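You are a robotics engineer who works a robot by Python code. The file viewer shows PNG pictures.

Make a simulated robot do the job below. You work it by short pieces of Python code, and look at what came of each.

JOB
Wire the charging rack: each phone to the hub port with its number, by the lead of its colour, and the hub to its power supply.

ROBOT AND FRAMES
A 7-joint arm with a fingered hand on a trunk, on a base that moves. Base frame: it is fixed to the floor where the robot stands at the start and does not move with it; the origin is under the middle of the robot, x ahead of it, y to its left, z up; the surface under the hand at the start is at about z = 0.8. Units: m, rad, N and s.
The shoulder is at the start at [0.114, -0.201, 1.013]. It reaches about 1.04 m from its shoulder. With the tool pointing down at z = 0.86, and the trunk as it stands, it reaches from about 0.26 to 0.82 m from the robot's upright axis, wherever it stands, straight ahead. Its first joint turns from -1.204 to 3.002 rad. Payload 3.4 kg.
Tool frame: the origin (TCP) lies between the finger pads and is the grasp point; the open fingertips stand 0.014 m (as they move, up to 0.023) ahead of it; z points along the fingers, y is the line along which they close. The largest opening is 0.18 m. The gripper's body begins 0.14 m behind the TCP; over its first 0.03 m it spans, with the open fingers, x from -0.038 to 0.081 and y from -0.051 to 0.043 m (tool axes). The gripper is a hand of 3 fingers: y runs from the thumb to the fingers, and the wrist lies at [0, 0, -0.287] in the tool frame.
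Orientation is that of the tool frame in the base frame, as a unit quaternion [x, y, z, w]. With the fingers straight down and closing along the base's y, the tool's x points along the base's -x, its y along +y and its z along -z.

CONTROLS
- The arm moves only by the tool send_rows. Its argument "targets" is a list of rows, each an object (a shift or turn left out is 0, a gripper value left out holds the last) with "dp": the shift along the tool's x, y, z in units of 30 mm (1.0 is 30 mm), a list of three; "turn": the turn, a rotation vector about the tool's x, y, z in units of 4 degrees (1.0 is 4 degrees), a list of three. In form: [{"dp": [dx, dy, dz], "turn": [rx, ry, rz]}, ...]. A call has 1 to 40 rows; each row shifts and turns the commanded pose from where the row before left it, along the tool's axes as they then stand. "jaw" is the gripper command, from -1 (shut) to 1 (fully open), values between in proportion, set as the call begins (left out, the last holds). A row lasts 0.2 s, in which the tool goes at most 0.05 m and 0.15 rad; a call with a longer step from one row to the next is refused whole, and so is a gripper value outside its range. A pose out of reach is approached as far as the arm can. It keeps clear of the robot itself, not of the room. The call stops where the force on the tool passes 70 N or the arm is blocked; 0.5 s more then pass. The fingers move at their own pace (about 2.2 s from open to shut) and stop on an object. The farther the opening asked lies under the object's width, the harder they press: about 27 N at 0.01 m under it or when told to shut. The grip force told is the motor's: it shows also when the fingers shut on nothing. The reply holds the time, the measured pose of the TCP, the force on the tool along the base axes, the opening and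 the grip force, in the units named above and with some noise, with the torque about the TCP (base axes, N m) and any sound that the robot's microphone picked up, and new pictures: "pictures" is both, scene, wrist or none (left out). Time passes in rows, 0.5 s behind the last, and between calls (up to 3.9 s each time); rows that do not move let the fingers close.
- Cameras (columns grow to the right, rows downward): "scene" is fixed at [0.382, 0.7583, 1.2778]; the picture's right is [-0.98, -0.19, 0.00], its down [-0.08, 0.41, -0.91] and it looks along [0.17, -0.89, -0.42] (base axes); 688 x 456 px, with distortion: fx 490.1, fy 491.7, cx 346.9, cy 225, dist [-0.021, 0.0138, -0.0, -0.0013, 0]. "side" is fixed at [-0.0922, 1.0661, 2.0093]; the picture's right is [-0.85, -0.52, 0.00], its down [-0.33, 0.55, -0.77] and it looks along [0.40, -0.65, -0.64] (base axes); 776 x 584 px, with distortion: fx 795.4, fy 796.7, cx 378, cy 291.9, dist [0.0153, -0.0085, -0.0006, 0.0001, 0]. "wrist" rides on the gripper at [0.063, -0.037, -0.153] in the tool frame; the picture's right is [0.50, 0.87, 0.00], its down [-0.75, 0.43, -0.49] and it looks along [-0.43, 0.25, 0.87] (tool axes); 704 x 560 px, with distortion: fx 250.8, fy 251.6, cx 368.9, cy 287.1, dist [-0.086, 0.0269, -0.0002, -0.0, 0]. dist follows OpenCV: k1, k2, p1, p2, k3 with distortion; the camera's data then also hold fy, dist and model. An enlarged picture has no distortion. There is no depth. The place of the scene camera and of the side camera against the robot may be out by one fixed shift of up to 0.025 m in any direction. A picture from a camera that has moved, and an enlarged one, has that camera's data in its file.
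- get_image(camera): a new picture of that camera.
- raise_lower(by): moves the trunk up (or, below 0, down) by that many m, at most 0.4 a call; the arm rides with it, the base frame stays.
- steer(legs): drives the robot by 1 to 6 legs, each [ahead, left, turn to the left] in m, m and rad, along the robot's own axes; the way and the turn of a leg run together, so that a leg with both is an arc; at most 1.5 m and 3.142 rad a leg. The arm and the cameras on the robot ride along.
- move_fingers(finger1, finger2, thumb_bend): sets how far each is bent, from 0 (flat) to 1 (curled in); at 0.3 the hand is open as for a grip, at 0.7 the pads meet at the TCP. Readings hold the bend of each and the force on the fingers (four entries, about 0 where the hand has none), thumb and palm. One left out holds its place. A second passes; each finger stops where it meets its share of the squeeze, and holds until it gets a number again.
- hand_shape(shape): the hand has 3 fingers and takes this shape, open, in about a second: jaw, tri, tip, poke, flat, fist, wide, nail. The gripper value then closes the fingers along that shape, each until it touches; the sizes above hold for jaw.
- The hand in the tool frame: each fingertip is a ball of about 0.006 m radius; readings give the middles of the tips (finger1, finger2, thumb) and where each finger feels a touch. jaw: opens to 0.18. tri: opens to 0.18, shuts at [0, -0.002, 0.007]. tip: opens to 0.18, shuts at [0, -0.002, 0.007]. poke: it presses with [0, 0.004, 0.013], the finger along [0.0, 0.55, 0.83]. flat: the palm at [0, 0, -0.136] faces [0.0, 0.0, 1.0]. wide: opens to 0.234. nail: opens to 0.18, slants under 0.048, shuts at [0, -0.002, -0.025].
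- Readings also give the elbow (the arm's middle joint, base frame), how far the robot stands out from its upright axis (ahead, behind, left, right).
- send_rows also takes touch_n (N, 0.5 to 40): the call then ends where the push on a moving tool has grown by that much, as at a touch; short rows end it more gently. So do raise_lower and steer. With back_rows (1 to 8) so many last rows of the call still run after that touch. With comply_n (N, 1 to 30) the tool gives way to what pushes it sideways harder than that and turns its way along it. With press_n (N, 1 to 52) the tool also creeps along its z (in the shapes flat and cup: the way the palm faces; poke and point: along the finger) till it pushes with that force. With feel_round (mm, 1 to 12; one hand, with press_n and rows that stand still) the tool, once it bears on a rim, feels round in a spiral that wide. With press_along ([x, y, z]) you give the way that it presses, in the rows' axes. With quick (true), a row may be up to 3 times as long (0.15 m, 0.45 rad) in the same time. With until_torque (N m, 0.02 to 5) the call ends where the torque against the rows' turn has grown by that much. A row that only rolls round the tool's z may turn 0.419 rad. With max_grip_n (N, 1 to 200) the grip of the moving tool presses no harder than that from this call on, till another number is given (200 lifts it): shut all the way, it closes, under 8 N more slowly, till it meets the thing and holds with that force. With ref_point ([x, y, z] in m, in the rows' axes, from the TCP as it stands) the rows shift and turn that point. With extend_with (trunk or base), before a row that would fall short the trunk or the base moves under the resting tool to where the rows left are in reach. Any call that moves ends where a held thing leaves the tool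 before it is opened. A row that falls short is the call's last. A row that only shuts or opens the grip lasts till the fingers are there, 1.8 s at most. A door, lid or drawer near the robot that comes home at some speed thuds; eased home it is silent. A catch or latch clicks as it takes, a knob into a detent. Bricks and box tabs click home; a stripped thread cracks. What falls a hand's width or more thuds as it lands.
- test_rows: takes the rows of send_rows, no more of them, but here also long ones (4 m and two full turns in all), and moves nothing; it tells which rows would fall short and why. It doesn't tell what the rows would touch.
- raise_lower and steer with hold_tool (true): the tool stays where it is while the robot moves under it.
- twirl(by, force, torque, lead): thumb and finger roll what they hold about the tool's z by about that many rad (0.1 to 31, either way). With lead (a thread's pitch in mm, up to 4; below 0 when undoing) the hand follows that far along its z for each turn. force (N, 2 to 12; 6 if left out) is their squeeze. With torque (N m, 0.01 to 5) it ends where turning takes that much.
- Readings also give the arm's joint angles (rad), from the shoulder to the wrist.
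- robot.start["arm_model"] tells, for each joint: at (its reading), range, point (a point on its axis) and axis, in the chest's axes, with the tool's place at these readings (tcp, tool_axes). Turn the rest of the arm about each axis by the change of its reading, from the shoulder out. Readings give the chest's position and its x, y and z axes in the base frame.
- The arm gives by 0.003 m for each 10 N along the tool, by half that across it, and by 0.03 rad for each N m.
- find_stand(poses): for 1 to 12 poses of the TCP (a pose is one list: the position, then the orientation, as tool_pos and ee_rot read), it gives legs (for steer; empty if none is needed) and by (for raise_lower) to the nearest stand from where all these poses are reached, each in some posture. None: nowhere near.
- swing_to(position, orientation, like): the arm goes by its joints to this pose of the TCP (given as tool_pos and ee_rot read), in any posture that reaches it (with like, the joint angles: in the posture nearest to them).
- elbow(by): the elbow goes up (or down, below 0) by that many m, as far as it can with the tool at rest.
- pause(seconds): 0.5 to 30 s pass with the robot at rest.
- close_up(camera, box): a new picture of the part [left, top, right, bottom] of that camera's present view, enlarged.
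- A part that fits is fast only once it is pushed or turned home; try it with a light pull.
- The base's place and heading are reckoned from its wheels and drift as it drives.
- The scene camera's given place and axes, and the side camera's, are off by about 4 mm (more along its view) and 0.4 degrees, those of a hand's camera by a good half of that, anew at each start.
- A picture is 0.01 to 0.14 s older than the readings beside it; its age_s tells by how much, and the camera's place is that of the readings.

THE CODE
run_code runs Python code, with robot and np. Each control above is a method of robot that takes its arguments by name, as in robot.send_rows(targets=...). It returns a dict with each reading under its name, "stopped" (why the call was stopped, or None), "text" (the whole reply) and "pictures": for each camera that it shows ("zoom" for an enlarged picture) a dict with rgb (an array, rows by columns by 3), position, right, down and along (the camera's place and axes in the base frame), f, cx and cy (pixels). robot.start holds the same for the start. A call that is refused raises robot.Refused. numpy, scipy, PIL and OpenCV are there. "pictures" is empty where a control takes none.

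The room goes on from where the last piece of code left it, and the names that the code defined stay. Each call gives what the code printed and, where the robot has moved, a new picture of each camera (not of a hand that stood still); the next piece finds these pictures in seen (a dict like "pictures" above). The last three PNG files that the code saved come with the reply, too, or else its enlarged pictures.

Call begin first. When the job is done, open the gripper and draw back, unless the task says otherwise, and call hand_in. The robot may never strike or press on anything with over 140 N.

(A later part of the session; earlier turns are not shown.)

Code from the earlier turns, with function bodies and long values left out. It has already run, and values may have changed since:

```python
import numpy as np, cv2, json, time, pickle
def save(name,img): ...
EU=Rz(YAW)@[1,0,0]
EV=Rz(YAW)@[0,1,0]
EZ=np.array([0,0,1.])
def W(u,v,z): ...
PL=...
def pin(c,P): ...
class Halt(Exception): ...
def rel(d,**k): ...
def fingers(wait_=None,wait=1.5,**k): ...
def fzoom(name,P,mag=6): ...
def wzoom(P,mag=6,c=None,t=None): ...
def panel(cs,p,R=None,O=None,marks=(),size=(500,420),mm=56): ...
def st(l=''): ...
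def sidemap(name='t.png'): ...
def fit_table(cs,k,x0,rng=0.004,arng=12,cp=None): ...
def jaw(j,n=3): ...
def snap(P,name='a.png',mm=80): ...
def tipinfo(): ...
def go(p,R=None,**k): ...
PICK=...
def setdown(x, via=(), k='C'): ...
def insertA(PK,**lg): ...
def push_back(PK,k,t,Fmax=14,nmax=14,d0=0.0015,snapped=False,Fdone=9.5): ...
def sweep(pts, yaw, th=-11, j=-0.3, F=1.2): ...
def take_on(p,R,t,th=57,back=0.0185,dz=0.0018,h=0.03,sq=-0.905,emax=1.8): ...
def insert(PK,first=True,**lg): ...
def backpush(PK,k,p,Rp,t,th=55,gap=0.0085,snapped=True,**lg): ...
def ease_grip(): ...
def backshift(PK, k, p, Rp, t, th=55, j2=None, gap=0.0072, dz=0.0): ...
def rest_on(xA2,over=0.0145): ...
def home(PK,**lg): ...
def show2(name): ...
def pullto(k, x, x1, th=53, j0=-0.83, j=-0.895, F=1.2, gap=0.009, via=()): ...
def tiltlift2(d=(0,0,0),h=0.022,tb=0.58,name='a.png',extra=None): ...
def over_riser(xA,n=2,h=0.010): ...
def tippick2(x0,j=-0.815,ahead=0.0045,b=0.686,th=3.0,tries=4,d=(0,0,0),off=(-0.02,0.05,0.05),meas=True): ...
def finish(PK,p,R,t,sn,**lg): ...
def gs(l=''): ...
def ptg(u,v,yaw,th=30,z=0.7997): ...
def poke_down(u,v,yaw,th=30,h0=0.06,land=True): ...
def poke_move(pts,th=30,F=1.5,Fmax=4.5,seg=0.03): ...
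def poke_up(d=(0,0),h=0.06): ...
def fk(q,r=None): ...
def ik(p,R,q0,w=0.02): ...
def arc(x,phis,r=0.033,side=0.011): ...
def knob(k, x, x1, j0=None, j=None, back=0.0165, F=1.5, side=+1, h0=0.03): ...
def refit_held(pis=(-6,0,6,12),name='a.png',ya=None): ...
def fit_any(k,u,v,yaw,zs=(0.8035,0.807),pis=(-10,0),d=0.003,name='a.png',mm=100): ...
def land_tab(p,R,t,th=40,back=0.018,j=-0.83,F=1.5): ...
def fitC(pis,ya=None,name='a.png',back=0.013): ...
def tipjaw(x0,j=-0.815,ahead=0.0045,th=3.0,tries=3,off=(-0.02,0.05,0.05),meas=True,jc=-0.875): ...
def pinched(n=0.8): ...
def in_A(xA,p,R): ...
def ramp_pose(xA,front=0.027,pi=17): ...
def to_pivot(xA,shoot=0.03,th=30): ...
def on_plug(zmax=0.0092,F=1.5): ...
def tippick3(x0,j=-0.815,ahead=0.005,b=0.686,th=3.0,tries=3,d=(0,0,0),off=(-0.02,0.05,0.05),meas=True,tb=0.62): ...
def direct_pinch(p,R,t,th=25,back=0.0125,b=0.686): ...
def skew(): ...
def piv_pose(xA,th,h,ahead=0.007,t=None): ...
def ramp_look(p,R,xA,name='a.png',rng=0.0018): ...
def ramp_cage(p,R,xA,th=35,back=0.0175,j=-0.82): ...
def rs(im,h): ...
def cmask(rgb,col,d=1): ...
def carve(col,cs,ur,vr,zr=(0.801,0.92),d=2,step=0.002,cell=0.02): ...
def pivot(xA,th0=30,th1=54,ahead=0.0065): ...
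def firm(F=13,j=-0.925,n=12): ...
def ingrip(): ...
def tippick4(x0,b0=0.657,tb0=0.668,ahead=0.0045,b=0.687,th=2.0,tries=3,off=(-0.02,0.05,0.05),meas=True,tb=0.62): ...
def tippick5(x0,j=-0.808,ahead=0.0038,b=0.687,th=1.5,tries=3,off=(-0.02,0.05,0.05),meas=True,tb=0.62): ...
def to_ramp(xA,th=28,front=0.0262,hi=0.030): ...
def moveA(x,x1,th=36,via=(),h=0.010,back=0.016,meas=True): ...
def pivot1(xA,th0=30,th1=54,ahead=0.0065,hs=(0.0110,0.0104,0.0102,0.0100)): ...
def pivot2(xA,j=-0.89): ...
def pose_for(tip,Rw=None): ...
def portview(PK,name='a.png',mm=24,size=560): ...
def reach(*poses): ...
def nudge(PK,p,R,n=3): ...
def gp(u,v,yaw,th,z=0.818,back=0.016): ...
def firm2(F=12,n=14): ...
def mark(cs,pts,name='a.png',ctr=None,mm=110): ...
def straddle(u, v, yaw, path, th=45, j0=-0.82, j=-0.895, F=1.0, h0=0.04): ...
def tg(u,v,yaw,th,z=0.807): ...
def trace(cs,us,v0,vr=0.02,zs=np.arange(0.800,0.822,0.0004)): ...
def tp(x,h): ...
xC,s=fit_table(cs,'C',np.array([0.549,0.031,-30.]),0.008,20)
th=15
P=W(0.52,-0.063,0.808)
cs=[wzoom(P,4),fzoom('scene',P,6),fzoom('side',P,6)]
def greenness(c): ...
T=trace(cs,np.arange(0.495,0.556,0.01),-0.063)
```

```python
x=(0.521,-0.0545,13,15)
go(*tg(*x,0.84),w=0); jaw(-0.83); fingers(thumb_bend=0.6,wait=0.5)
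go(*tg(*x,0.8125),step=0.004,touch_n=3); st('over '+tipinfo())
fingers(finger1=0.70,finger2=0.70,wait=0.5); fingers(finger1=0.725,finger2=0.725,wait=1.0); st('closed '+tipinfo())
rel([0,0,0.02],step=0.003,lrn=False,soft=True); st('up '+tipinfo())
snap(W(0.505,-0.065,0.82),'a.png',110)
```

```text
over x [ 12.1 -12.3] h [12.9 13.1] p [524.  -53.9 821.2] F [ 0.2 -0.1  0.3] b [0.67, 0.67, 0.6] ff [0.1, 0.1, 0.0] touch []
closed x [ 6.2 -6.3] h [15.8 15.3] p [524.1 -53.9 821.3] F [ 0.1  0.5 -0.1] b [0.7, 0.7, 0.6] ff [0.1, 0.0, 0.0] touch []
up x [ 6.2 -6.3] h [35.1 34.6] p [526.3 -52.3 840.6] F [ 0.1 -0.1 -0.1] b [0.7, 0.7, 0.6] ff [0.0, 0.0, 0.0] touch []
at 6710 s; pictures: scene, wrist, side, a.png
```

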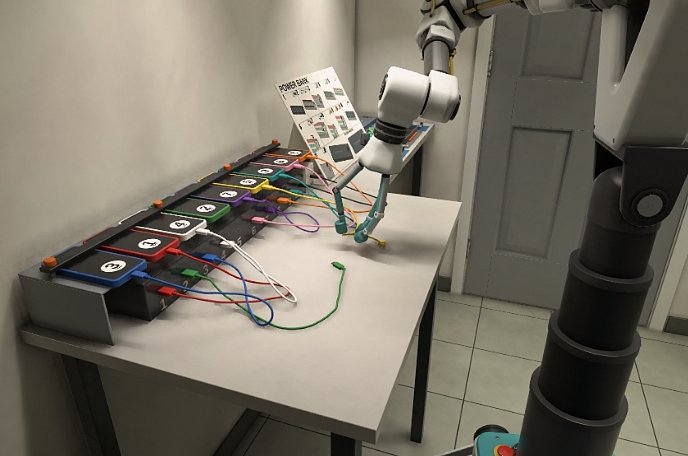

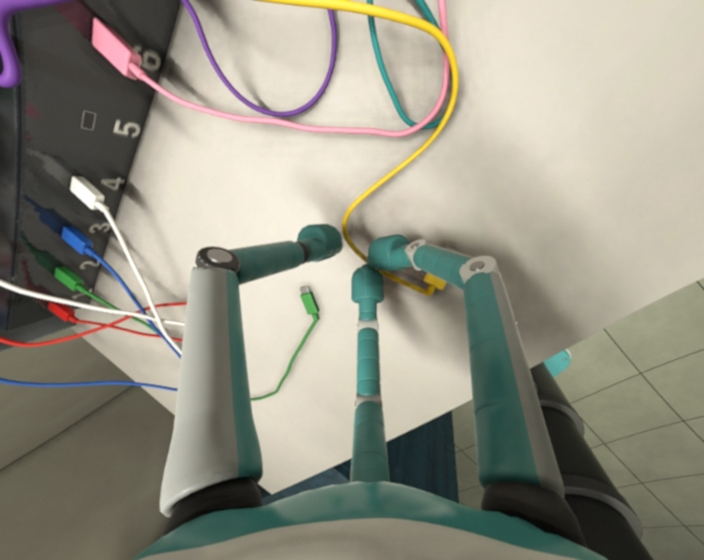

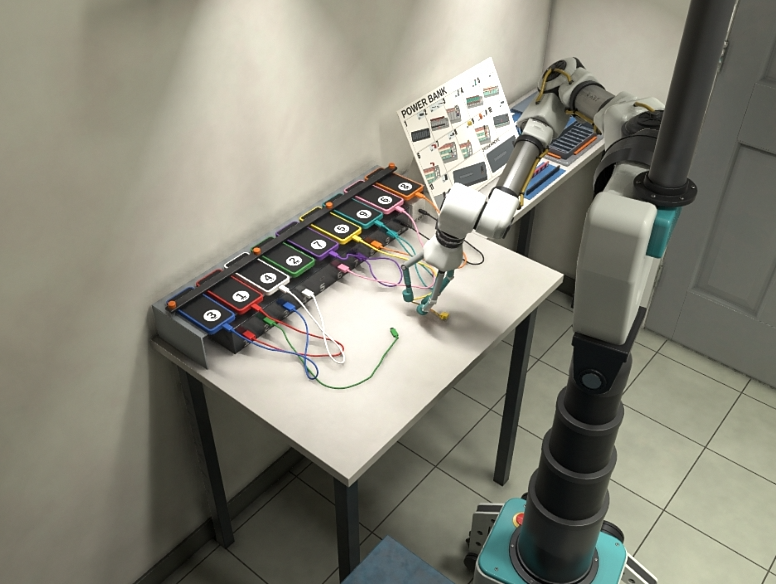

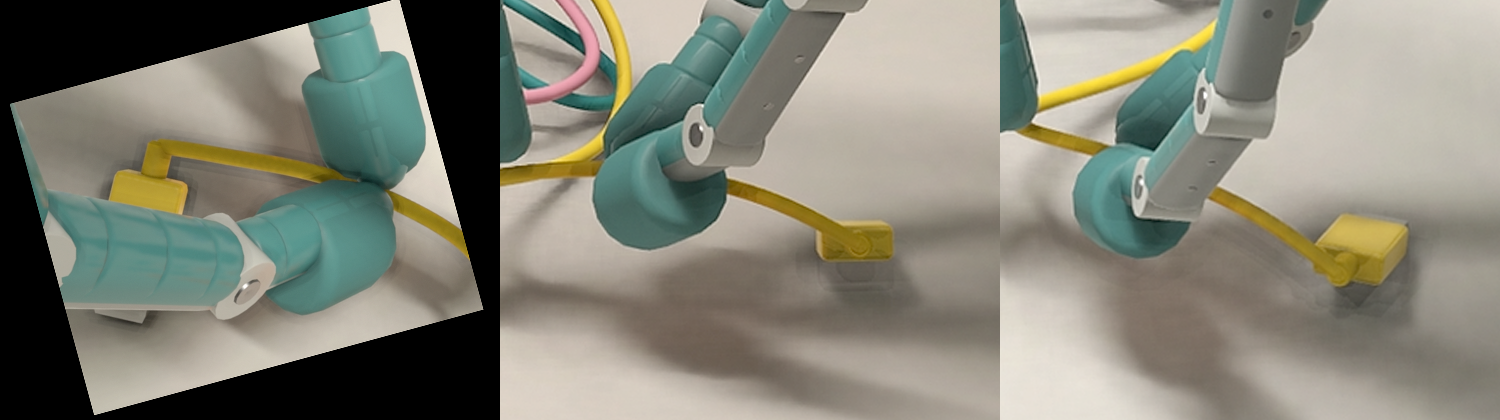

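```python
zz=0.888
go(*tg(0.523,-0.06,13,15,zz),step=0.004,lrn=False,soft=True)
P=W(0.495,-0.065,0.84); im1=panel([wzoom(P),fzoom('scene',P),fzoom('side',P)],P,mm=130)
go(*tg(0.56,-0.055,-50,15,zz),step=0.008,lrn=False,soft=True,w=0)
go(*tg(0.61,-0.045,-110,15,zz),step=0.008,lrn=False,soft=True,w=0)
go(*tg(0.645,-0.035,-150,15,zz),step=0.008,lrn=False,soft=True); st('there')
P=W(0.665,-0.02,0.84); save('a.png',np.vstack([im1,panel([wzoom(P),fzoom('scene',P),fzoom('side',P)],P,mm=130)]))
```

```text
there p [642.  -35.7 897.3] F [ 0.   0.1 -0.2] b [0.7, 0.7, 0.6] ff [0.0, 0.1, 0.0] touch []
at 6724 s; pictures: scene, wrist, side, a.png
```

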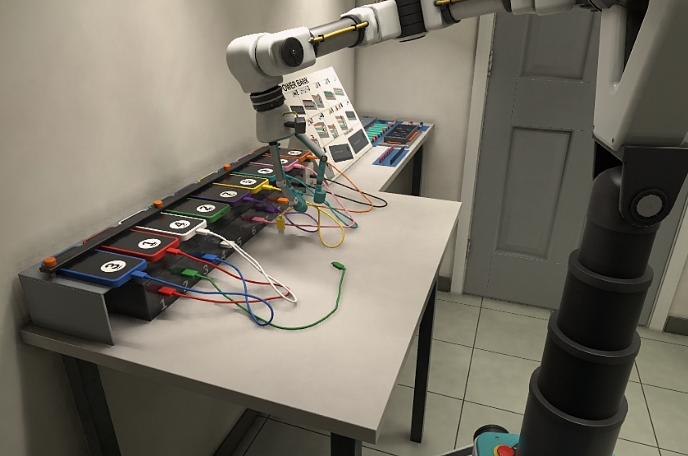

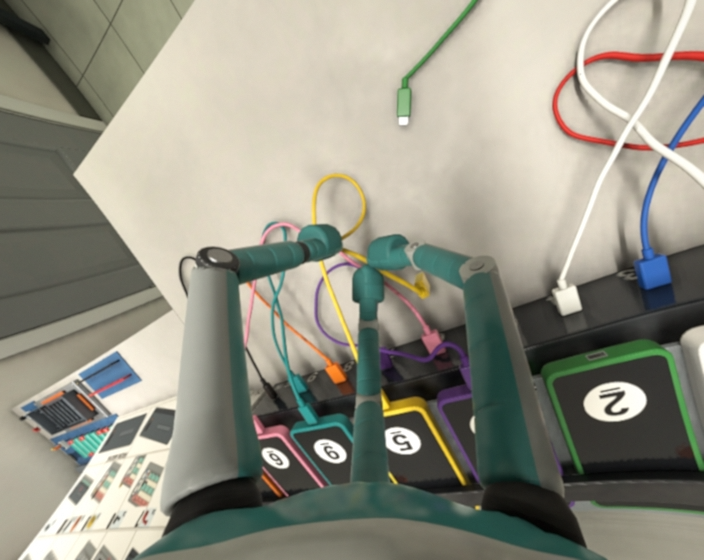

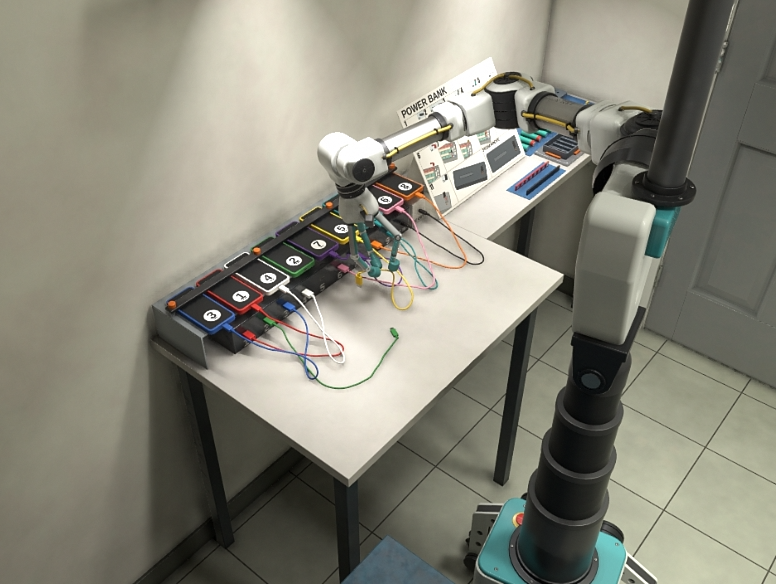

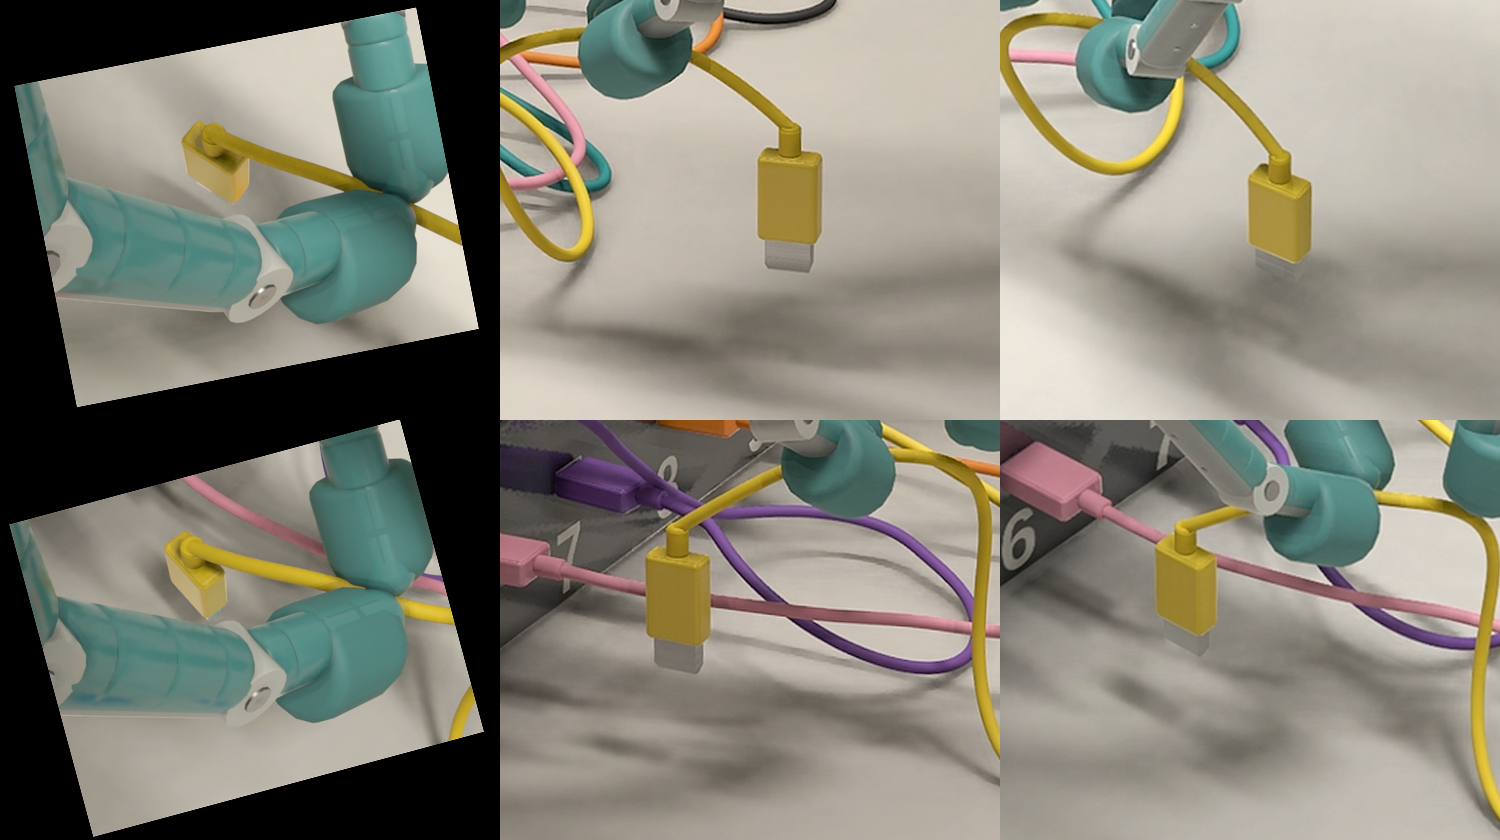

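```python
go(*tg(0.645,-0.043,-150,15,0.864),step=0.003,lrn=False,soft=True,w=0)
go(*tg(0.642,-0.022,-152,15,0.852),step=0.002,lrn=False,soft=True,w=0)
go(*tg(0.632,-0.005,-155,15,0.832),step=0.002,lrn=False,soft=True)
P=W(0.67,-0.01,0.81); im1=panel([wzoom(P),fzoom('scene',P),fzoom('side',P)],P,mm=130)
go(*tg(0.600,-0.005,-160,15,0.818),step=0.002,lrn=False,soft=True); st('there')
P=W(0.655,-0.0,0.805); save('a.png',np.vstack([im1,panel([wzoom(P),fzoom('scene',P),fzoom('side',P)],P,mm=130)]))
```

```text
there p [595.7  -5.8 826.3] F [ 0.1 -0.3 -0.1] b [0.7, 0.7, 0.6] ff [0.1, 0.0, 0.1] touch []
at 6738 s; pictures: scene, wrist, side, a.png
```

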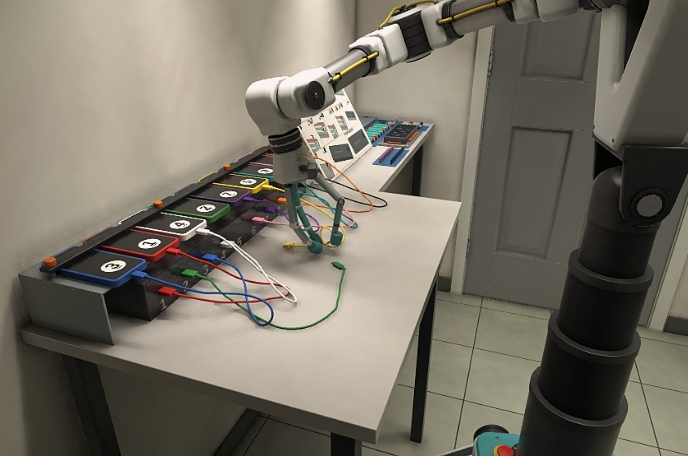

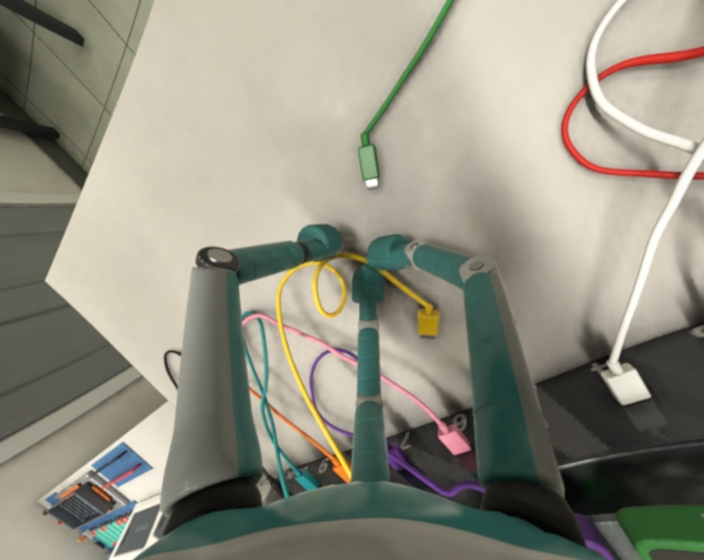

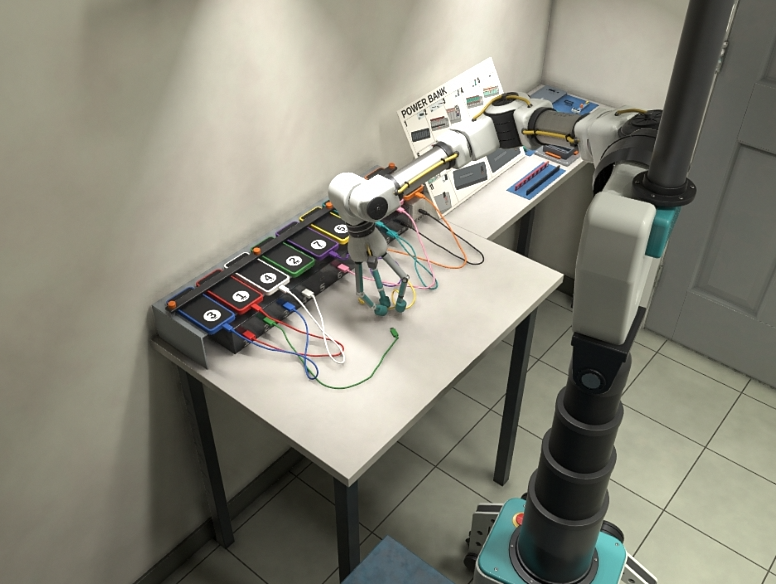

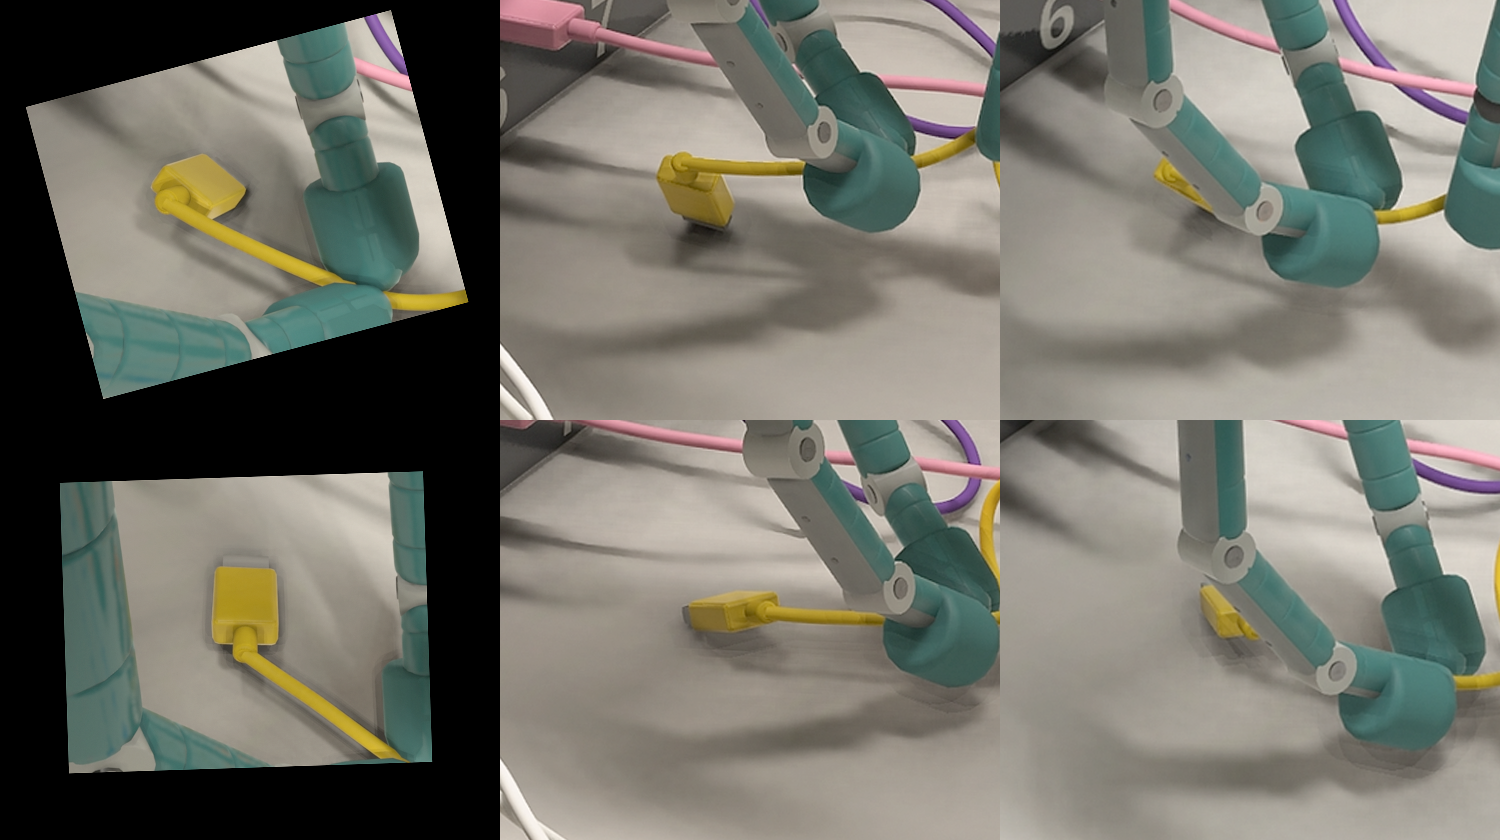

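```python
go(*tg(0.595,-0.005,-160,15,0.8095),step=0.002,lrn=False,soft=True)
fingers(finger1=0.68,finger2=0.68,wait=0.5); fingers(finger1=0.645,finger2=0.645,wait=0.5)
rel([0,0,0.015],step=0.003,lrn=False,soft=True,w=0); rel([0,0,0.06],step=0.008,lrn=False,soft=True,w=0)
go(*tg(0.58,0.05,-90,5,0.90),w=0); jaw(-0.78); go(*tg(0.60,0.06,-30,2,0.88))
P=W(0.655,-0.0,0.805); cs=[wzoom(P,5),fzoom('scene',P),fzoom('side',P)]
xA,s=fit_table(cs,'A',np.array([0.665,-0.008,-35.]),0.015,30); print(np.round(xA,4),s)
save('a.png',panel(cs,P,mm=130))
```

```text
[  0.6605  -0.022  -65.4363] 0.16121923579511088
at 6756 s; pictures: scene, wrist, side, a.png
```

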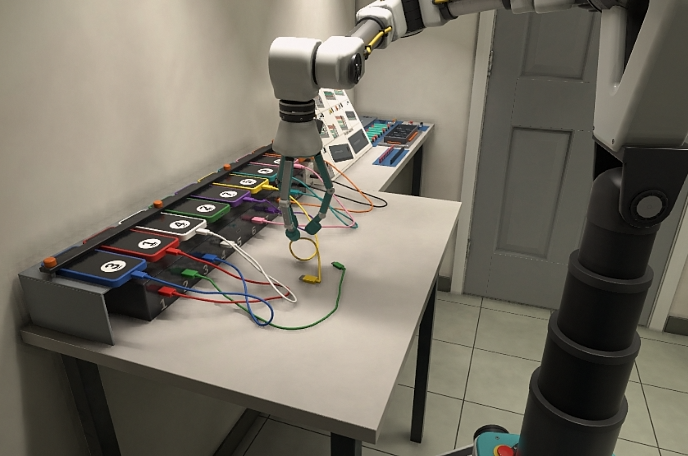

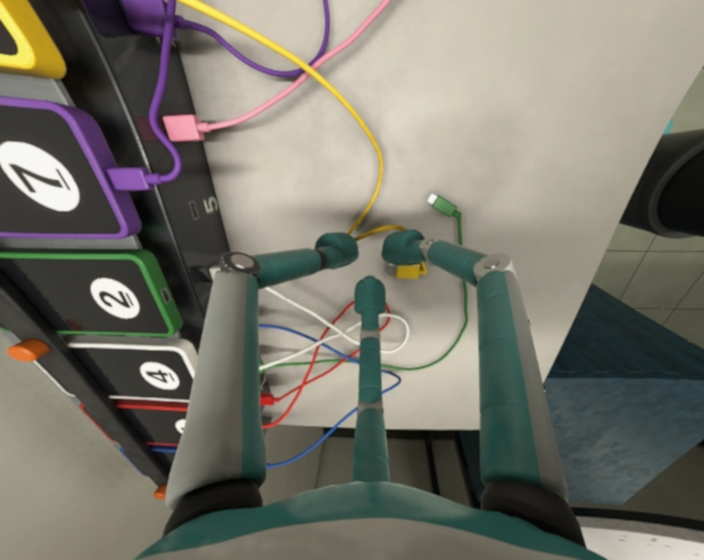

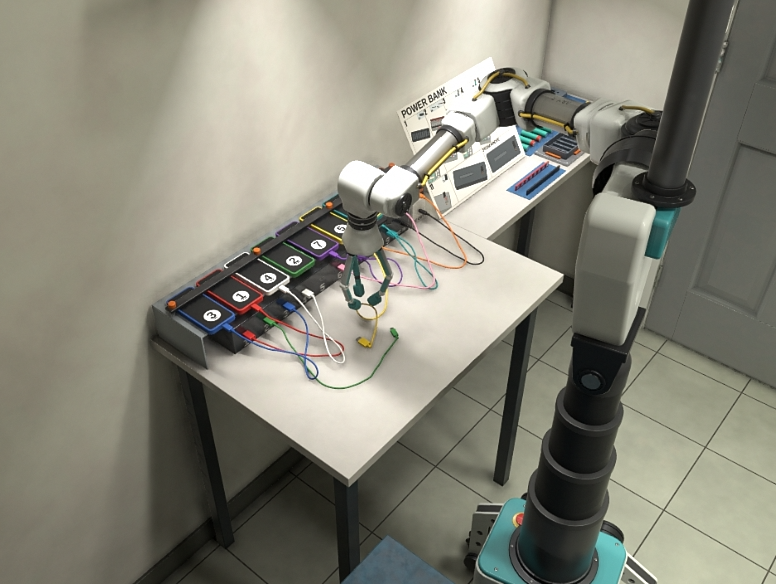

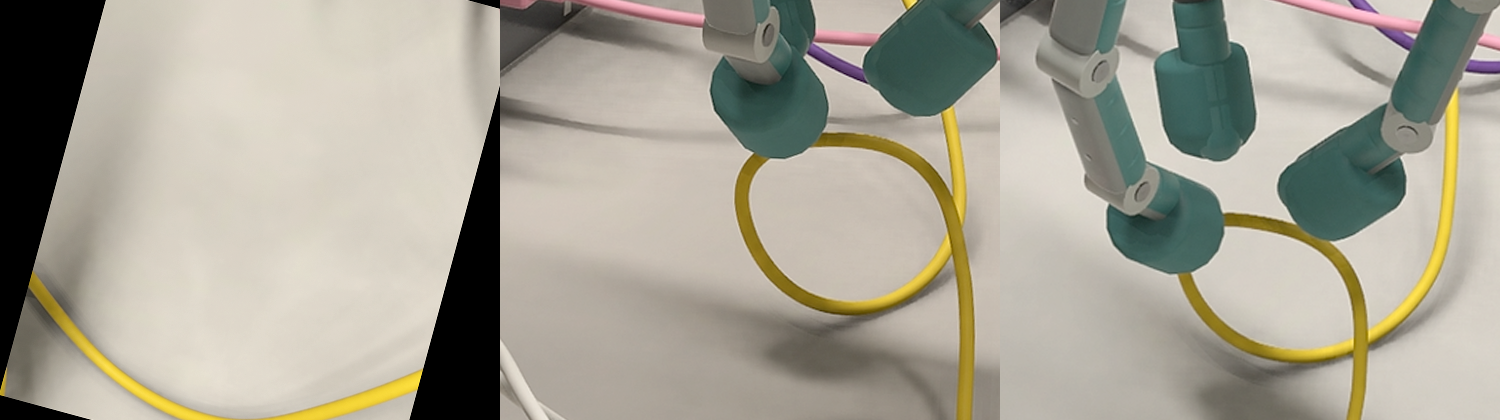

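```python
rel([0,0,0.04],step=0.006,lrn=False,soft=True,w=0); go(*tg(0.66,-0.08,0,20,1.02))
sidemap('t.png')
P=W(0.59,0.06,0.81); cs=[wzoom(P,4),fzoom('scene',P,5),fzoom('side',P,6)]
save('a.png',panel(cs,P,mm=190))
```

```text
at 6761 s; pictures: scene, wrist, side, t.png, a.png
```

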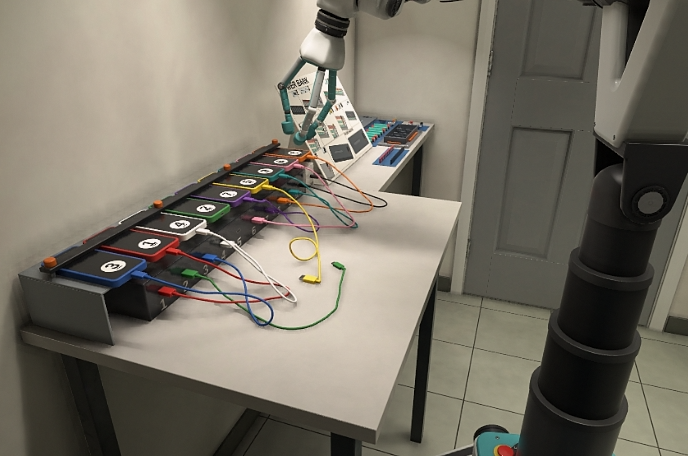

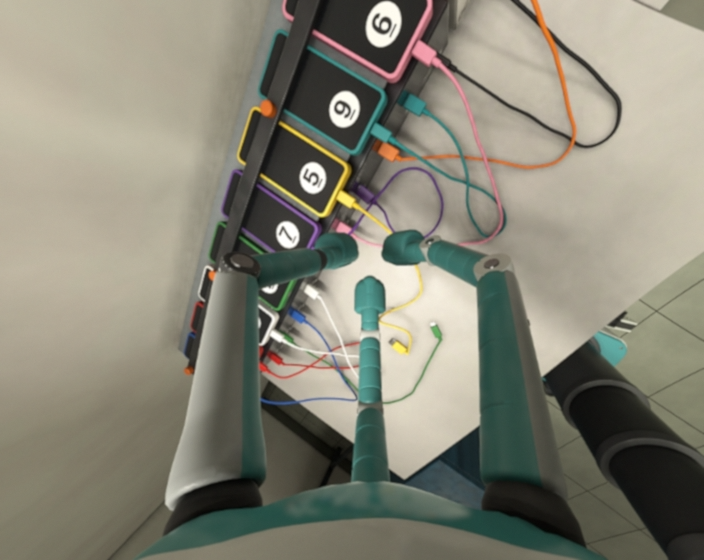

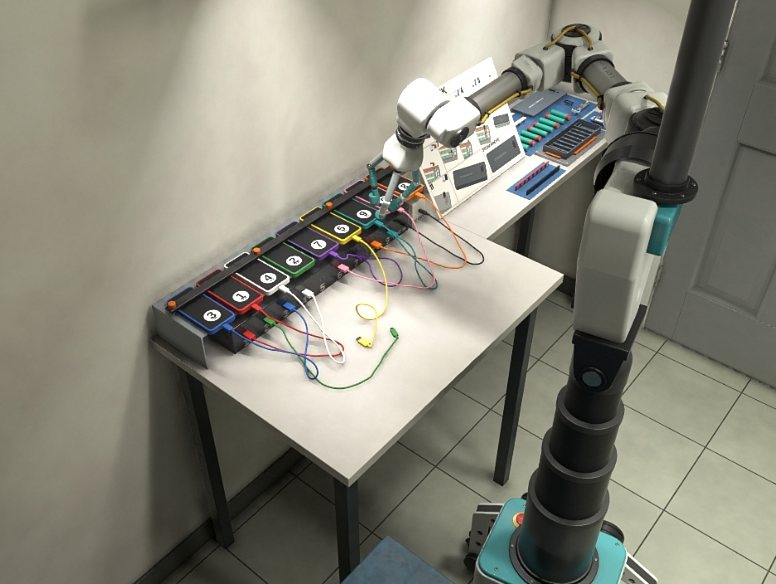

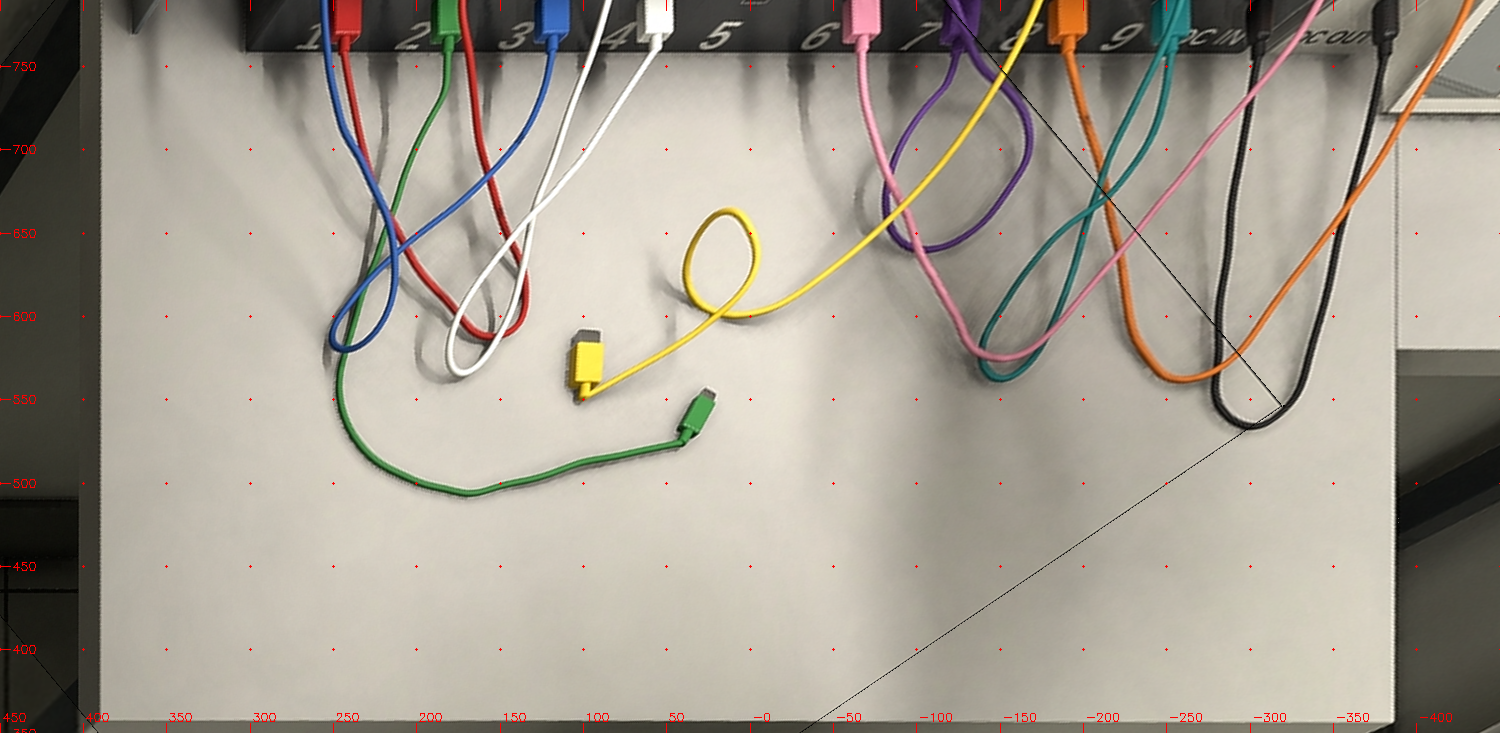

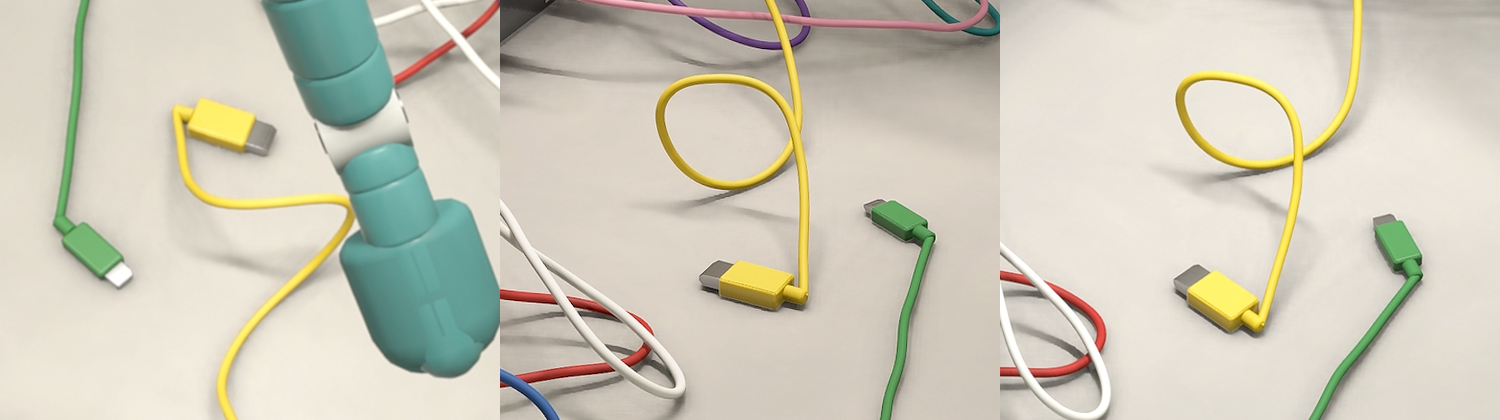

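```python
P=W(0.59,0.06,0.82)
go(*tg(0.57,0.15,0,5,0.93)); c1=wzoom(P,3)
go(*tg(0.60,0.00,170-180,5,0.94),w=0); go(*tg(0.50,0.06,-30,5,0.93)); c2=wzoom(P,3)
go(*tg(0.66,-0.08,0,20,1.02))
cs=[c1,c2,fzoom('scene',P,4),fzoom('side',P,5)]
def carve(cs,us,vs,zs,thr=0.3,miss=0):
    U,V,Zz=np.meshgrid(us,vs,zs); X=np.c_[U.ravel(),V.ravel(),Zz.ravel()]; Pw=W(0,0,0)+X@np.array([EU,EV,EZ]); n=np.zeros(len(X))
    for c in cs:
        D=greenness(c); q,dep=pin(c,Pw); ok=(q[:,0]>0)&(q[:,0]<D.shape[1]-1)&(q[:,1]>0)&(q[:,1]<D.shape[0]-1)
        d=np.where(ok,D[np.clip(q[:,1].astype(int),0,D.shape[0]-1),np.clip(q[:,0].astype(int),0,D.shape[1]-1)],-50)*dep/c['f']*1000
        n+=d>-thr
    return X[n>=len(cs)-miss],n[n>=len(cs)-miss]
X,n=carve(cs,np.arange(0.53,0.69,0.002),np.arange(-0.06,0.13,0.002),np.arange(0.801,0.88,0.002),0.3,1)
im=np.full((480,570,3),255,np.uint8)
for x,k in sorted(zip(X.tolist(),n),key=lambda a:a[0][2]):
    t=(x[2]-0.8)/0.06; col=cv2.applyColorMap(np.uint8([[min(255,255*t)]]),cv2.COLORMAP_JET)[0,0][::-1].tolist()
    cv2.circle(im,(int((0.13-x[1])*3000),int((0.69-x[0])*3000)),3 if k==4 else 1,col,-1)
for u in np.arange(0.54,0.69,0.02): cv2.putText(im,'%.0f'%(u*1000),(2,int((0.69-u)*3000)+4),0,0.4,(0,0,0),1)
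for v in np.arange(-0.04,0.13,0.02): cv2.putText(im,'%.0f'%(v*1000),(int((0.13-v)*3000)-8,475),0,0.4,(0,0,0),1)
save('t.png',im); save('a.png',panel(cs[:2],P,mm=190))
```

```text
at 6776 s; pictures: scene, wrist, side, t.png, a.png
```

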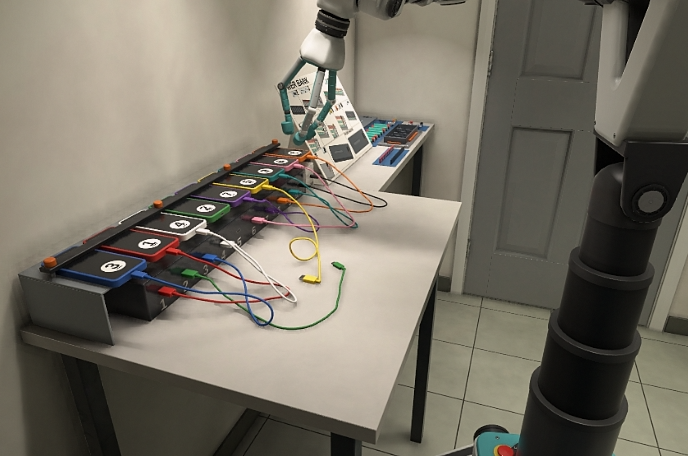

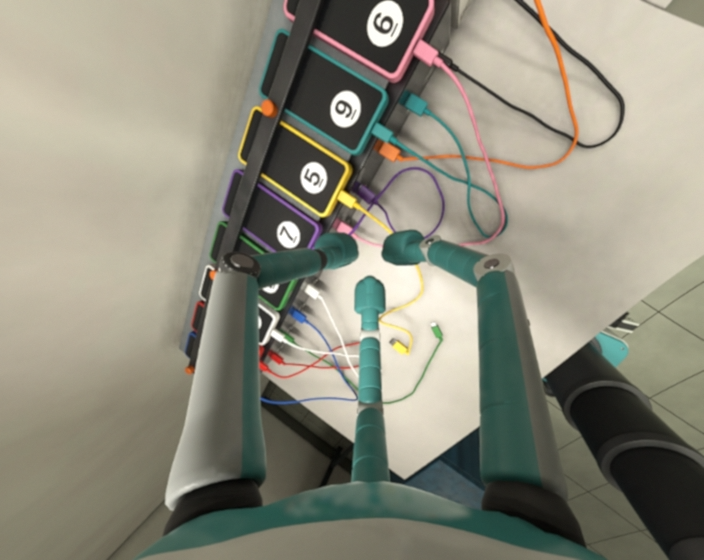

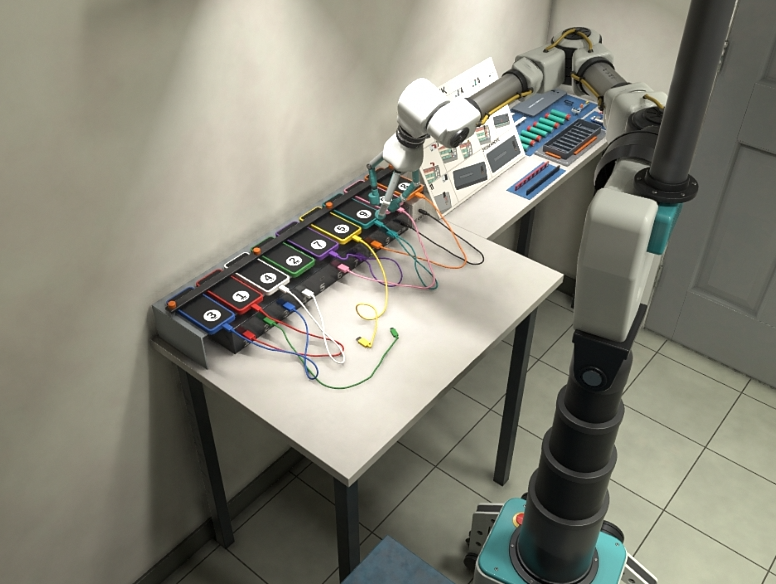

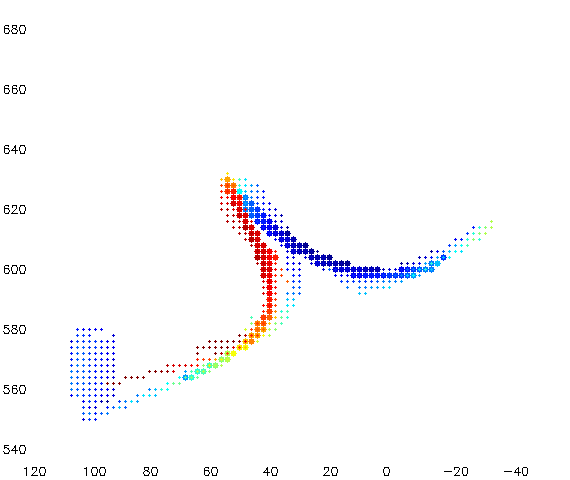

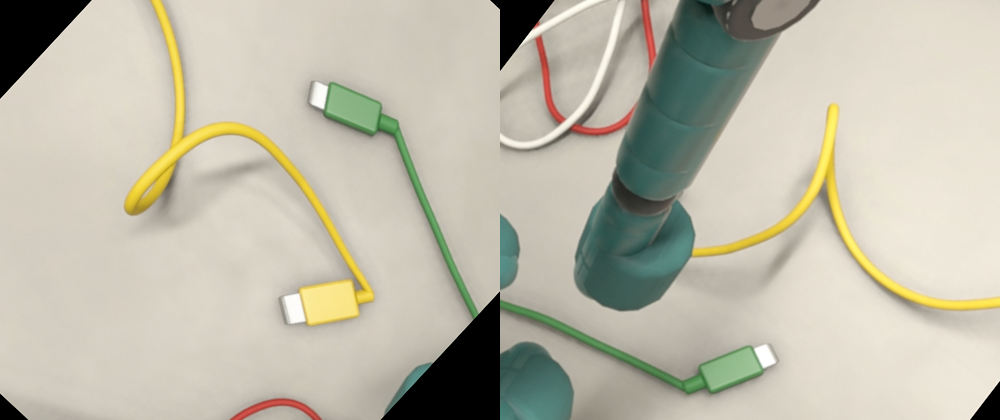

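```python
import io,contextlib
res=[]
for (u,v,y) in [(0.545,0.09,45),(0.56,0.10,45),(0.56,0.10,30),(0.60,0.06,45),(0.62,0.06,55),(0.52,0.08,55)]:
    r=reach(tg(u-0.06,v+0.05,-50,2,0.85),tg(u,v,y,30,0.83),tg(u,v,y,30,0.81),tg(u,v,y,55,0.81),tg(u,v,y,55,0.86),tg(0.70,0.077,0,55,0.90)); res.append((u,v,y,r[:120]))
for r in res: print(r)
save('a.png',panel(cs[:1],P,mm=190))
```

```text
(0.545, 0.09, 45, 'every row is in reach')
(0.56, 0.1, 45, 'every row is in reach')
(0.56, 0.1, 30, 'every row is in reach')
(0.6, 0.06, 45, 'every row is in reach')
(0.62, 0.06, 55, 'every row is in reach')
(0.52, 0.08, 55, 'every row is in reach')
at 6776 s; pictures: scene, wrist, side, a.png
```

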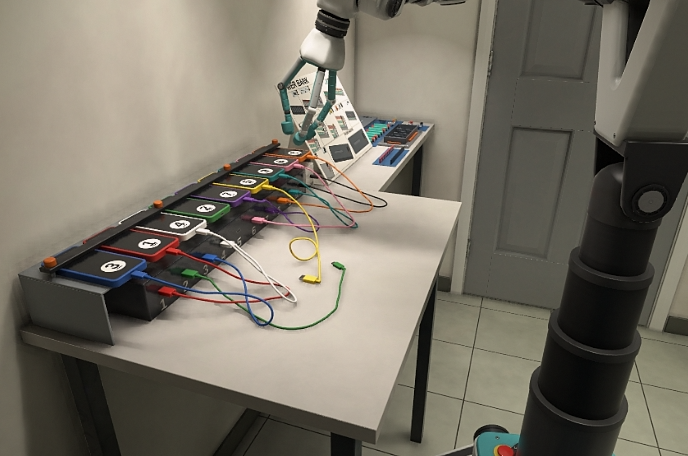

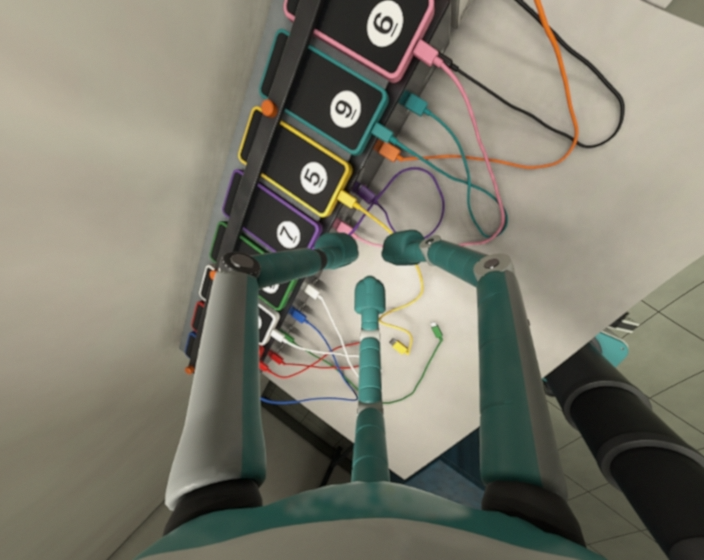

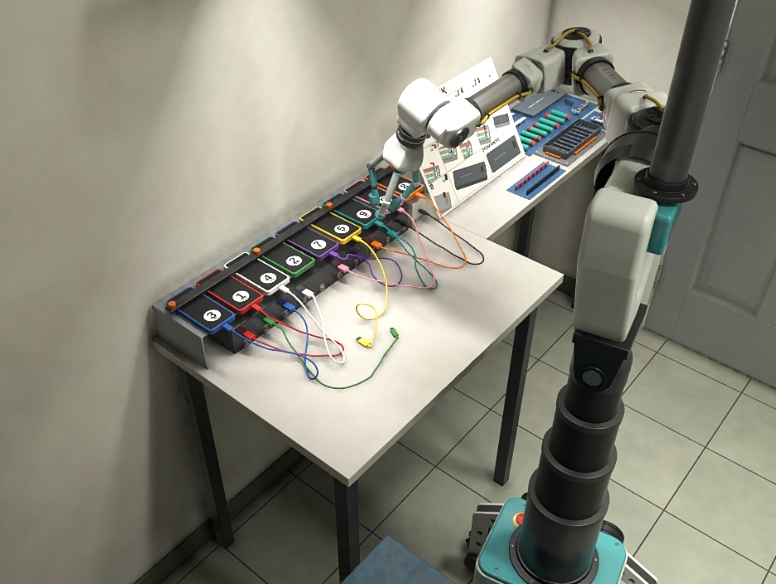

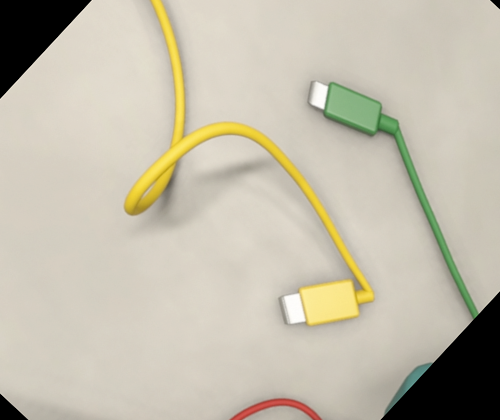

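```python
xA,s=fit_table(cs,'A',np.array([0.582,0.099,-3.]),0.005,12); print(np.round(xA,4),s)
xC,s=fit_table(cs,'C',xC,0.004,10); print(np.round(xC,4),s)
go(*tg(0.53,0.05,-29,5,0.92),w=0)
try:
    out=tippick5(xC,off=(-0.025,0.04,0.078))
except Halt as e: print('HALT',e)
```

```text
[ 0.5814  0.0978 -3.6318] 0.5270522129768844
[  0.5487   0.027  -29.0564] 0.5969872362030615
fit C [547.9  28.  -29.1] 0.56
  refit [ 0.2 -1.3  2.7] 0.46
  landed [-1.2 -0.7  2.1] x [ 13.1 -13.3] h [11.8 11.4]
  touch p [536.3  32.4 818.5] F [ 0.3 -0.3  0.9] b [0.66, 0.66, 0.66] ff [0.1, 0.1, 1.1] touch [None, None, [0.5, -13.6, 12.3]]
no sockets seen
  tilt [  1.    7.9 -29.1] [0.49, 0.33, 0.29] tips in plug frame [[-20.9, -13.5, 5.3], [-20.9, 12.9, 4.5], [1.3, -0.7, 8.6]]
no sockets seen
  tilt [  3.7  10.1 -29.7] [0.52, 0.34, 0.4] tips in plug frame [[-19.7, -14.9, 5.7], [-20.0, 11.4, 3.5], [1.9, -1.7, 8.9]]
no sockets seen
  tilt [  1.8  19.5 -32.6] [0.53, 0.31, 0.32] tips in plug frame [[-15.1, -12.9, 1.4], [-16.4, 12.8, -0.1], [5.2, 0.8, 8.5]]
  state tips [[12.5, 7.5, 6.9], [-13.3, 7.3, 7.2], [0.3, -15.0, 7.1]] ff [2.4, 0.1, 0.1] w 0.0183 gf 0.0 F [-0.3 -0.9  2.5] touch [[11.2, 9.7, 15.1], None, None]
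  closed x [13.5 -6.4] h [10.   9.4] p [541.2  32.  815.5] F [ 0.  -0.  -0.2] b [0.66, 0.69, 0.66] ff [5.2, 5.3, 0.2] touch [[9.1, 5.5, 6.0], [-3.0, 6.9, 5.0], None]
  again [543.5  28.9 -29.6] 0.47
  refit [ 0.8  0.3 -0.2] 0.52
  landed [-0.5  0.8  0.6] x [ 12.1 -10.8] h [ 9.5 10.3]
  touch p [534.7  35.6 817. ] F [-0.3 -0.5  1.7] b [0.67, 0.68, 0.67] ff [1.1, 1.1, 2.0] touch [[5.4, 6.3, 6.0], [-5.9, 5.5, 7.2], [0.6, -8.2, 10.6]]
no sockets seen
  tilt [  0.2  14.8 -33.3] [0.48, 0.23, 0.31] tips in plug frame [[-13.2, -13.7, 0.6], [-14.7, 11.6, 0.2], [6.1, 0.3, 5.5]]
  state tips [[12.8, 6.7, 6.8], [-13.3, 7.0, 6.9], [0.1, -14.1, 7.4]] ff [3.5, 1.5, 0.1] w 0.0172 gf 0.1 F [-0.2 -0.7  5.1] touch [[9.9, 10.6, 14.1], [-9.7, 9.9, 13.8], None]
  closed x [10.2 -9.9] h [8. 8.] p [535.6  34.  814.4] F [ 0.1  0.2 -0.2] b [0.67, 0.67, 0.66] ff [4.7, 4.7, 0.0] touch [[5.9, 10.2, 6.4], [-6.5, 10.8, 6.3], None]
  up x [10.2 -9.9] h [12.5 12.5] p [536.2  33.4 818.9] F [ 0.2 -0.2  0. ] b [0.67, 0.67, 0.66] ff [4.7, 4.8, 0.1] touch [[6.2, 10.2, 5.8], [-6.0, 10.5, 6.5], None]
  up x [12.1 -9.5] h [29.2 31.3] p [535.   34.9 836.8] F [-0.1  0.1  0. ] b [0.67, 0.69, 0.62] ff [3.5, 3.7, 0.0] touch [[7.1, 7.2, 7.0], [-5.3, 5.0, 7.3], None]
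no sockets seen
  t [0. 0. 0.] 0 tip [545.01  25.3  822.52] rpy [ -4.8  13.4 -40.6] slip [-1.9 -1.1 -2. ] [0.45, 0.39, 0.37]
  grip [-14.   -1.9   2.6]
at 6843 s; pictures: scene, wrist, side, a.png
```

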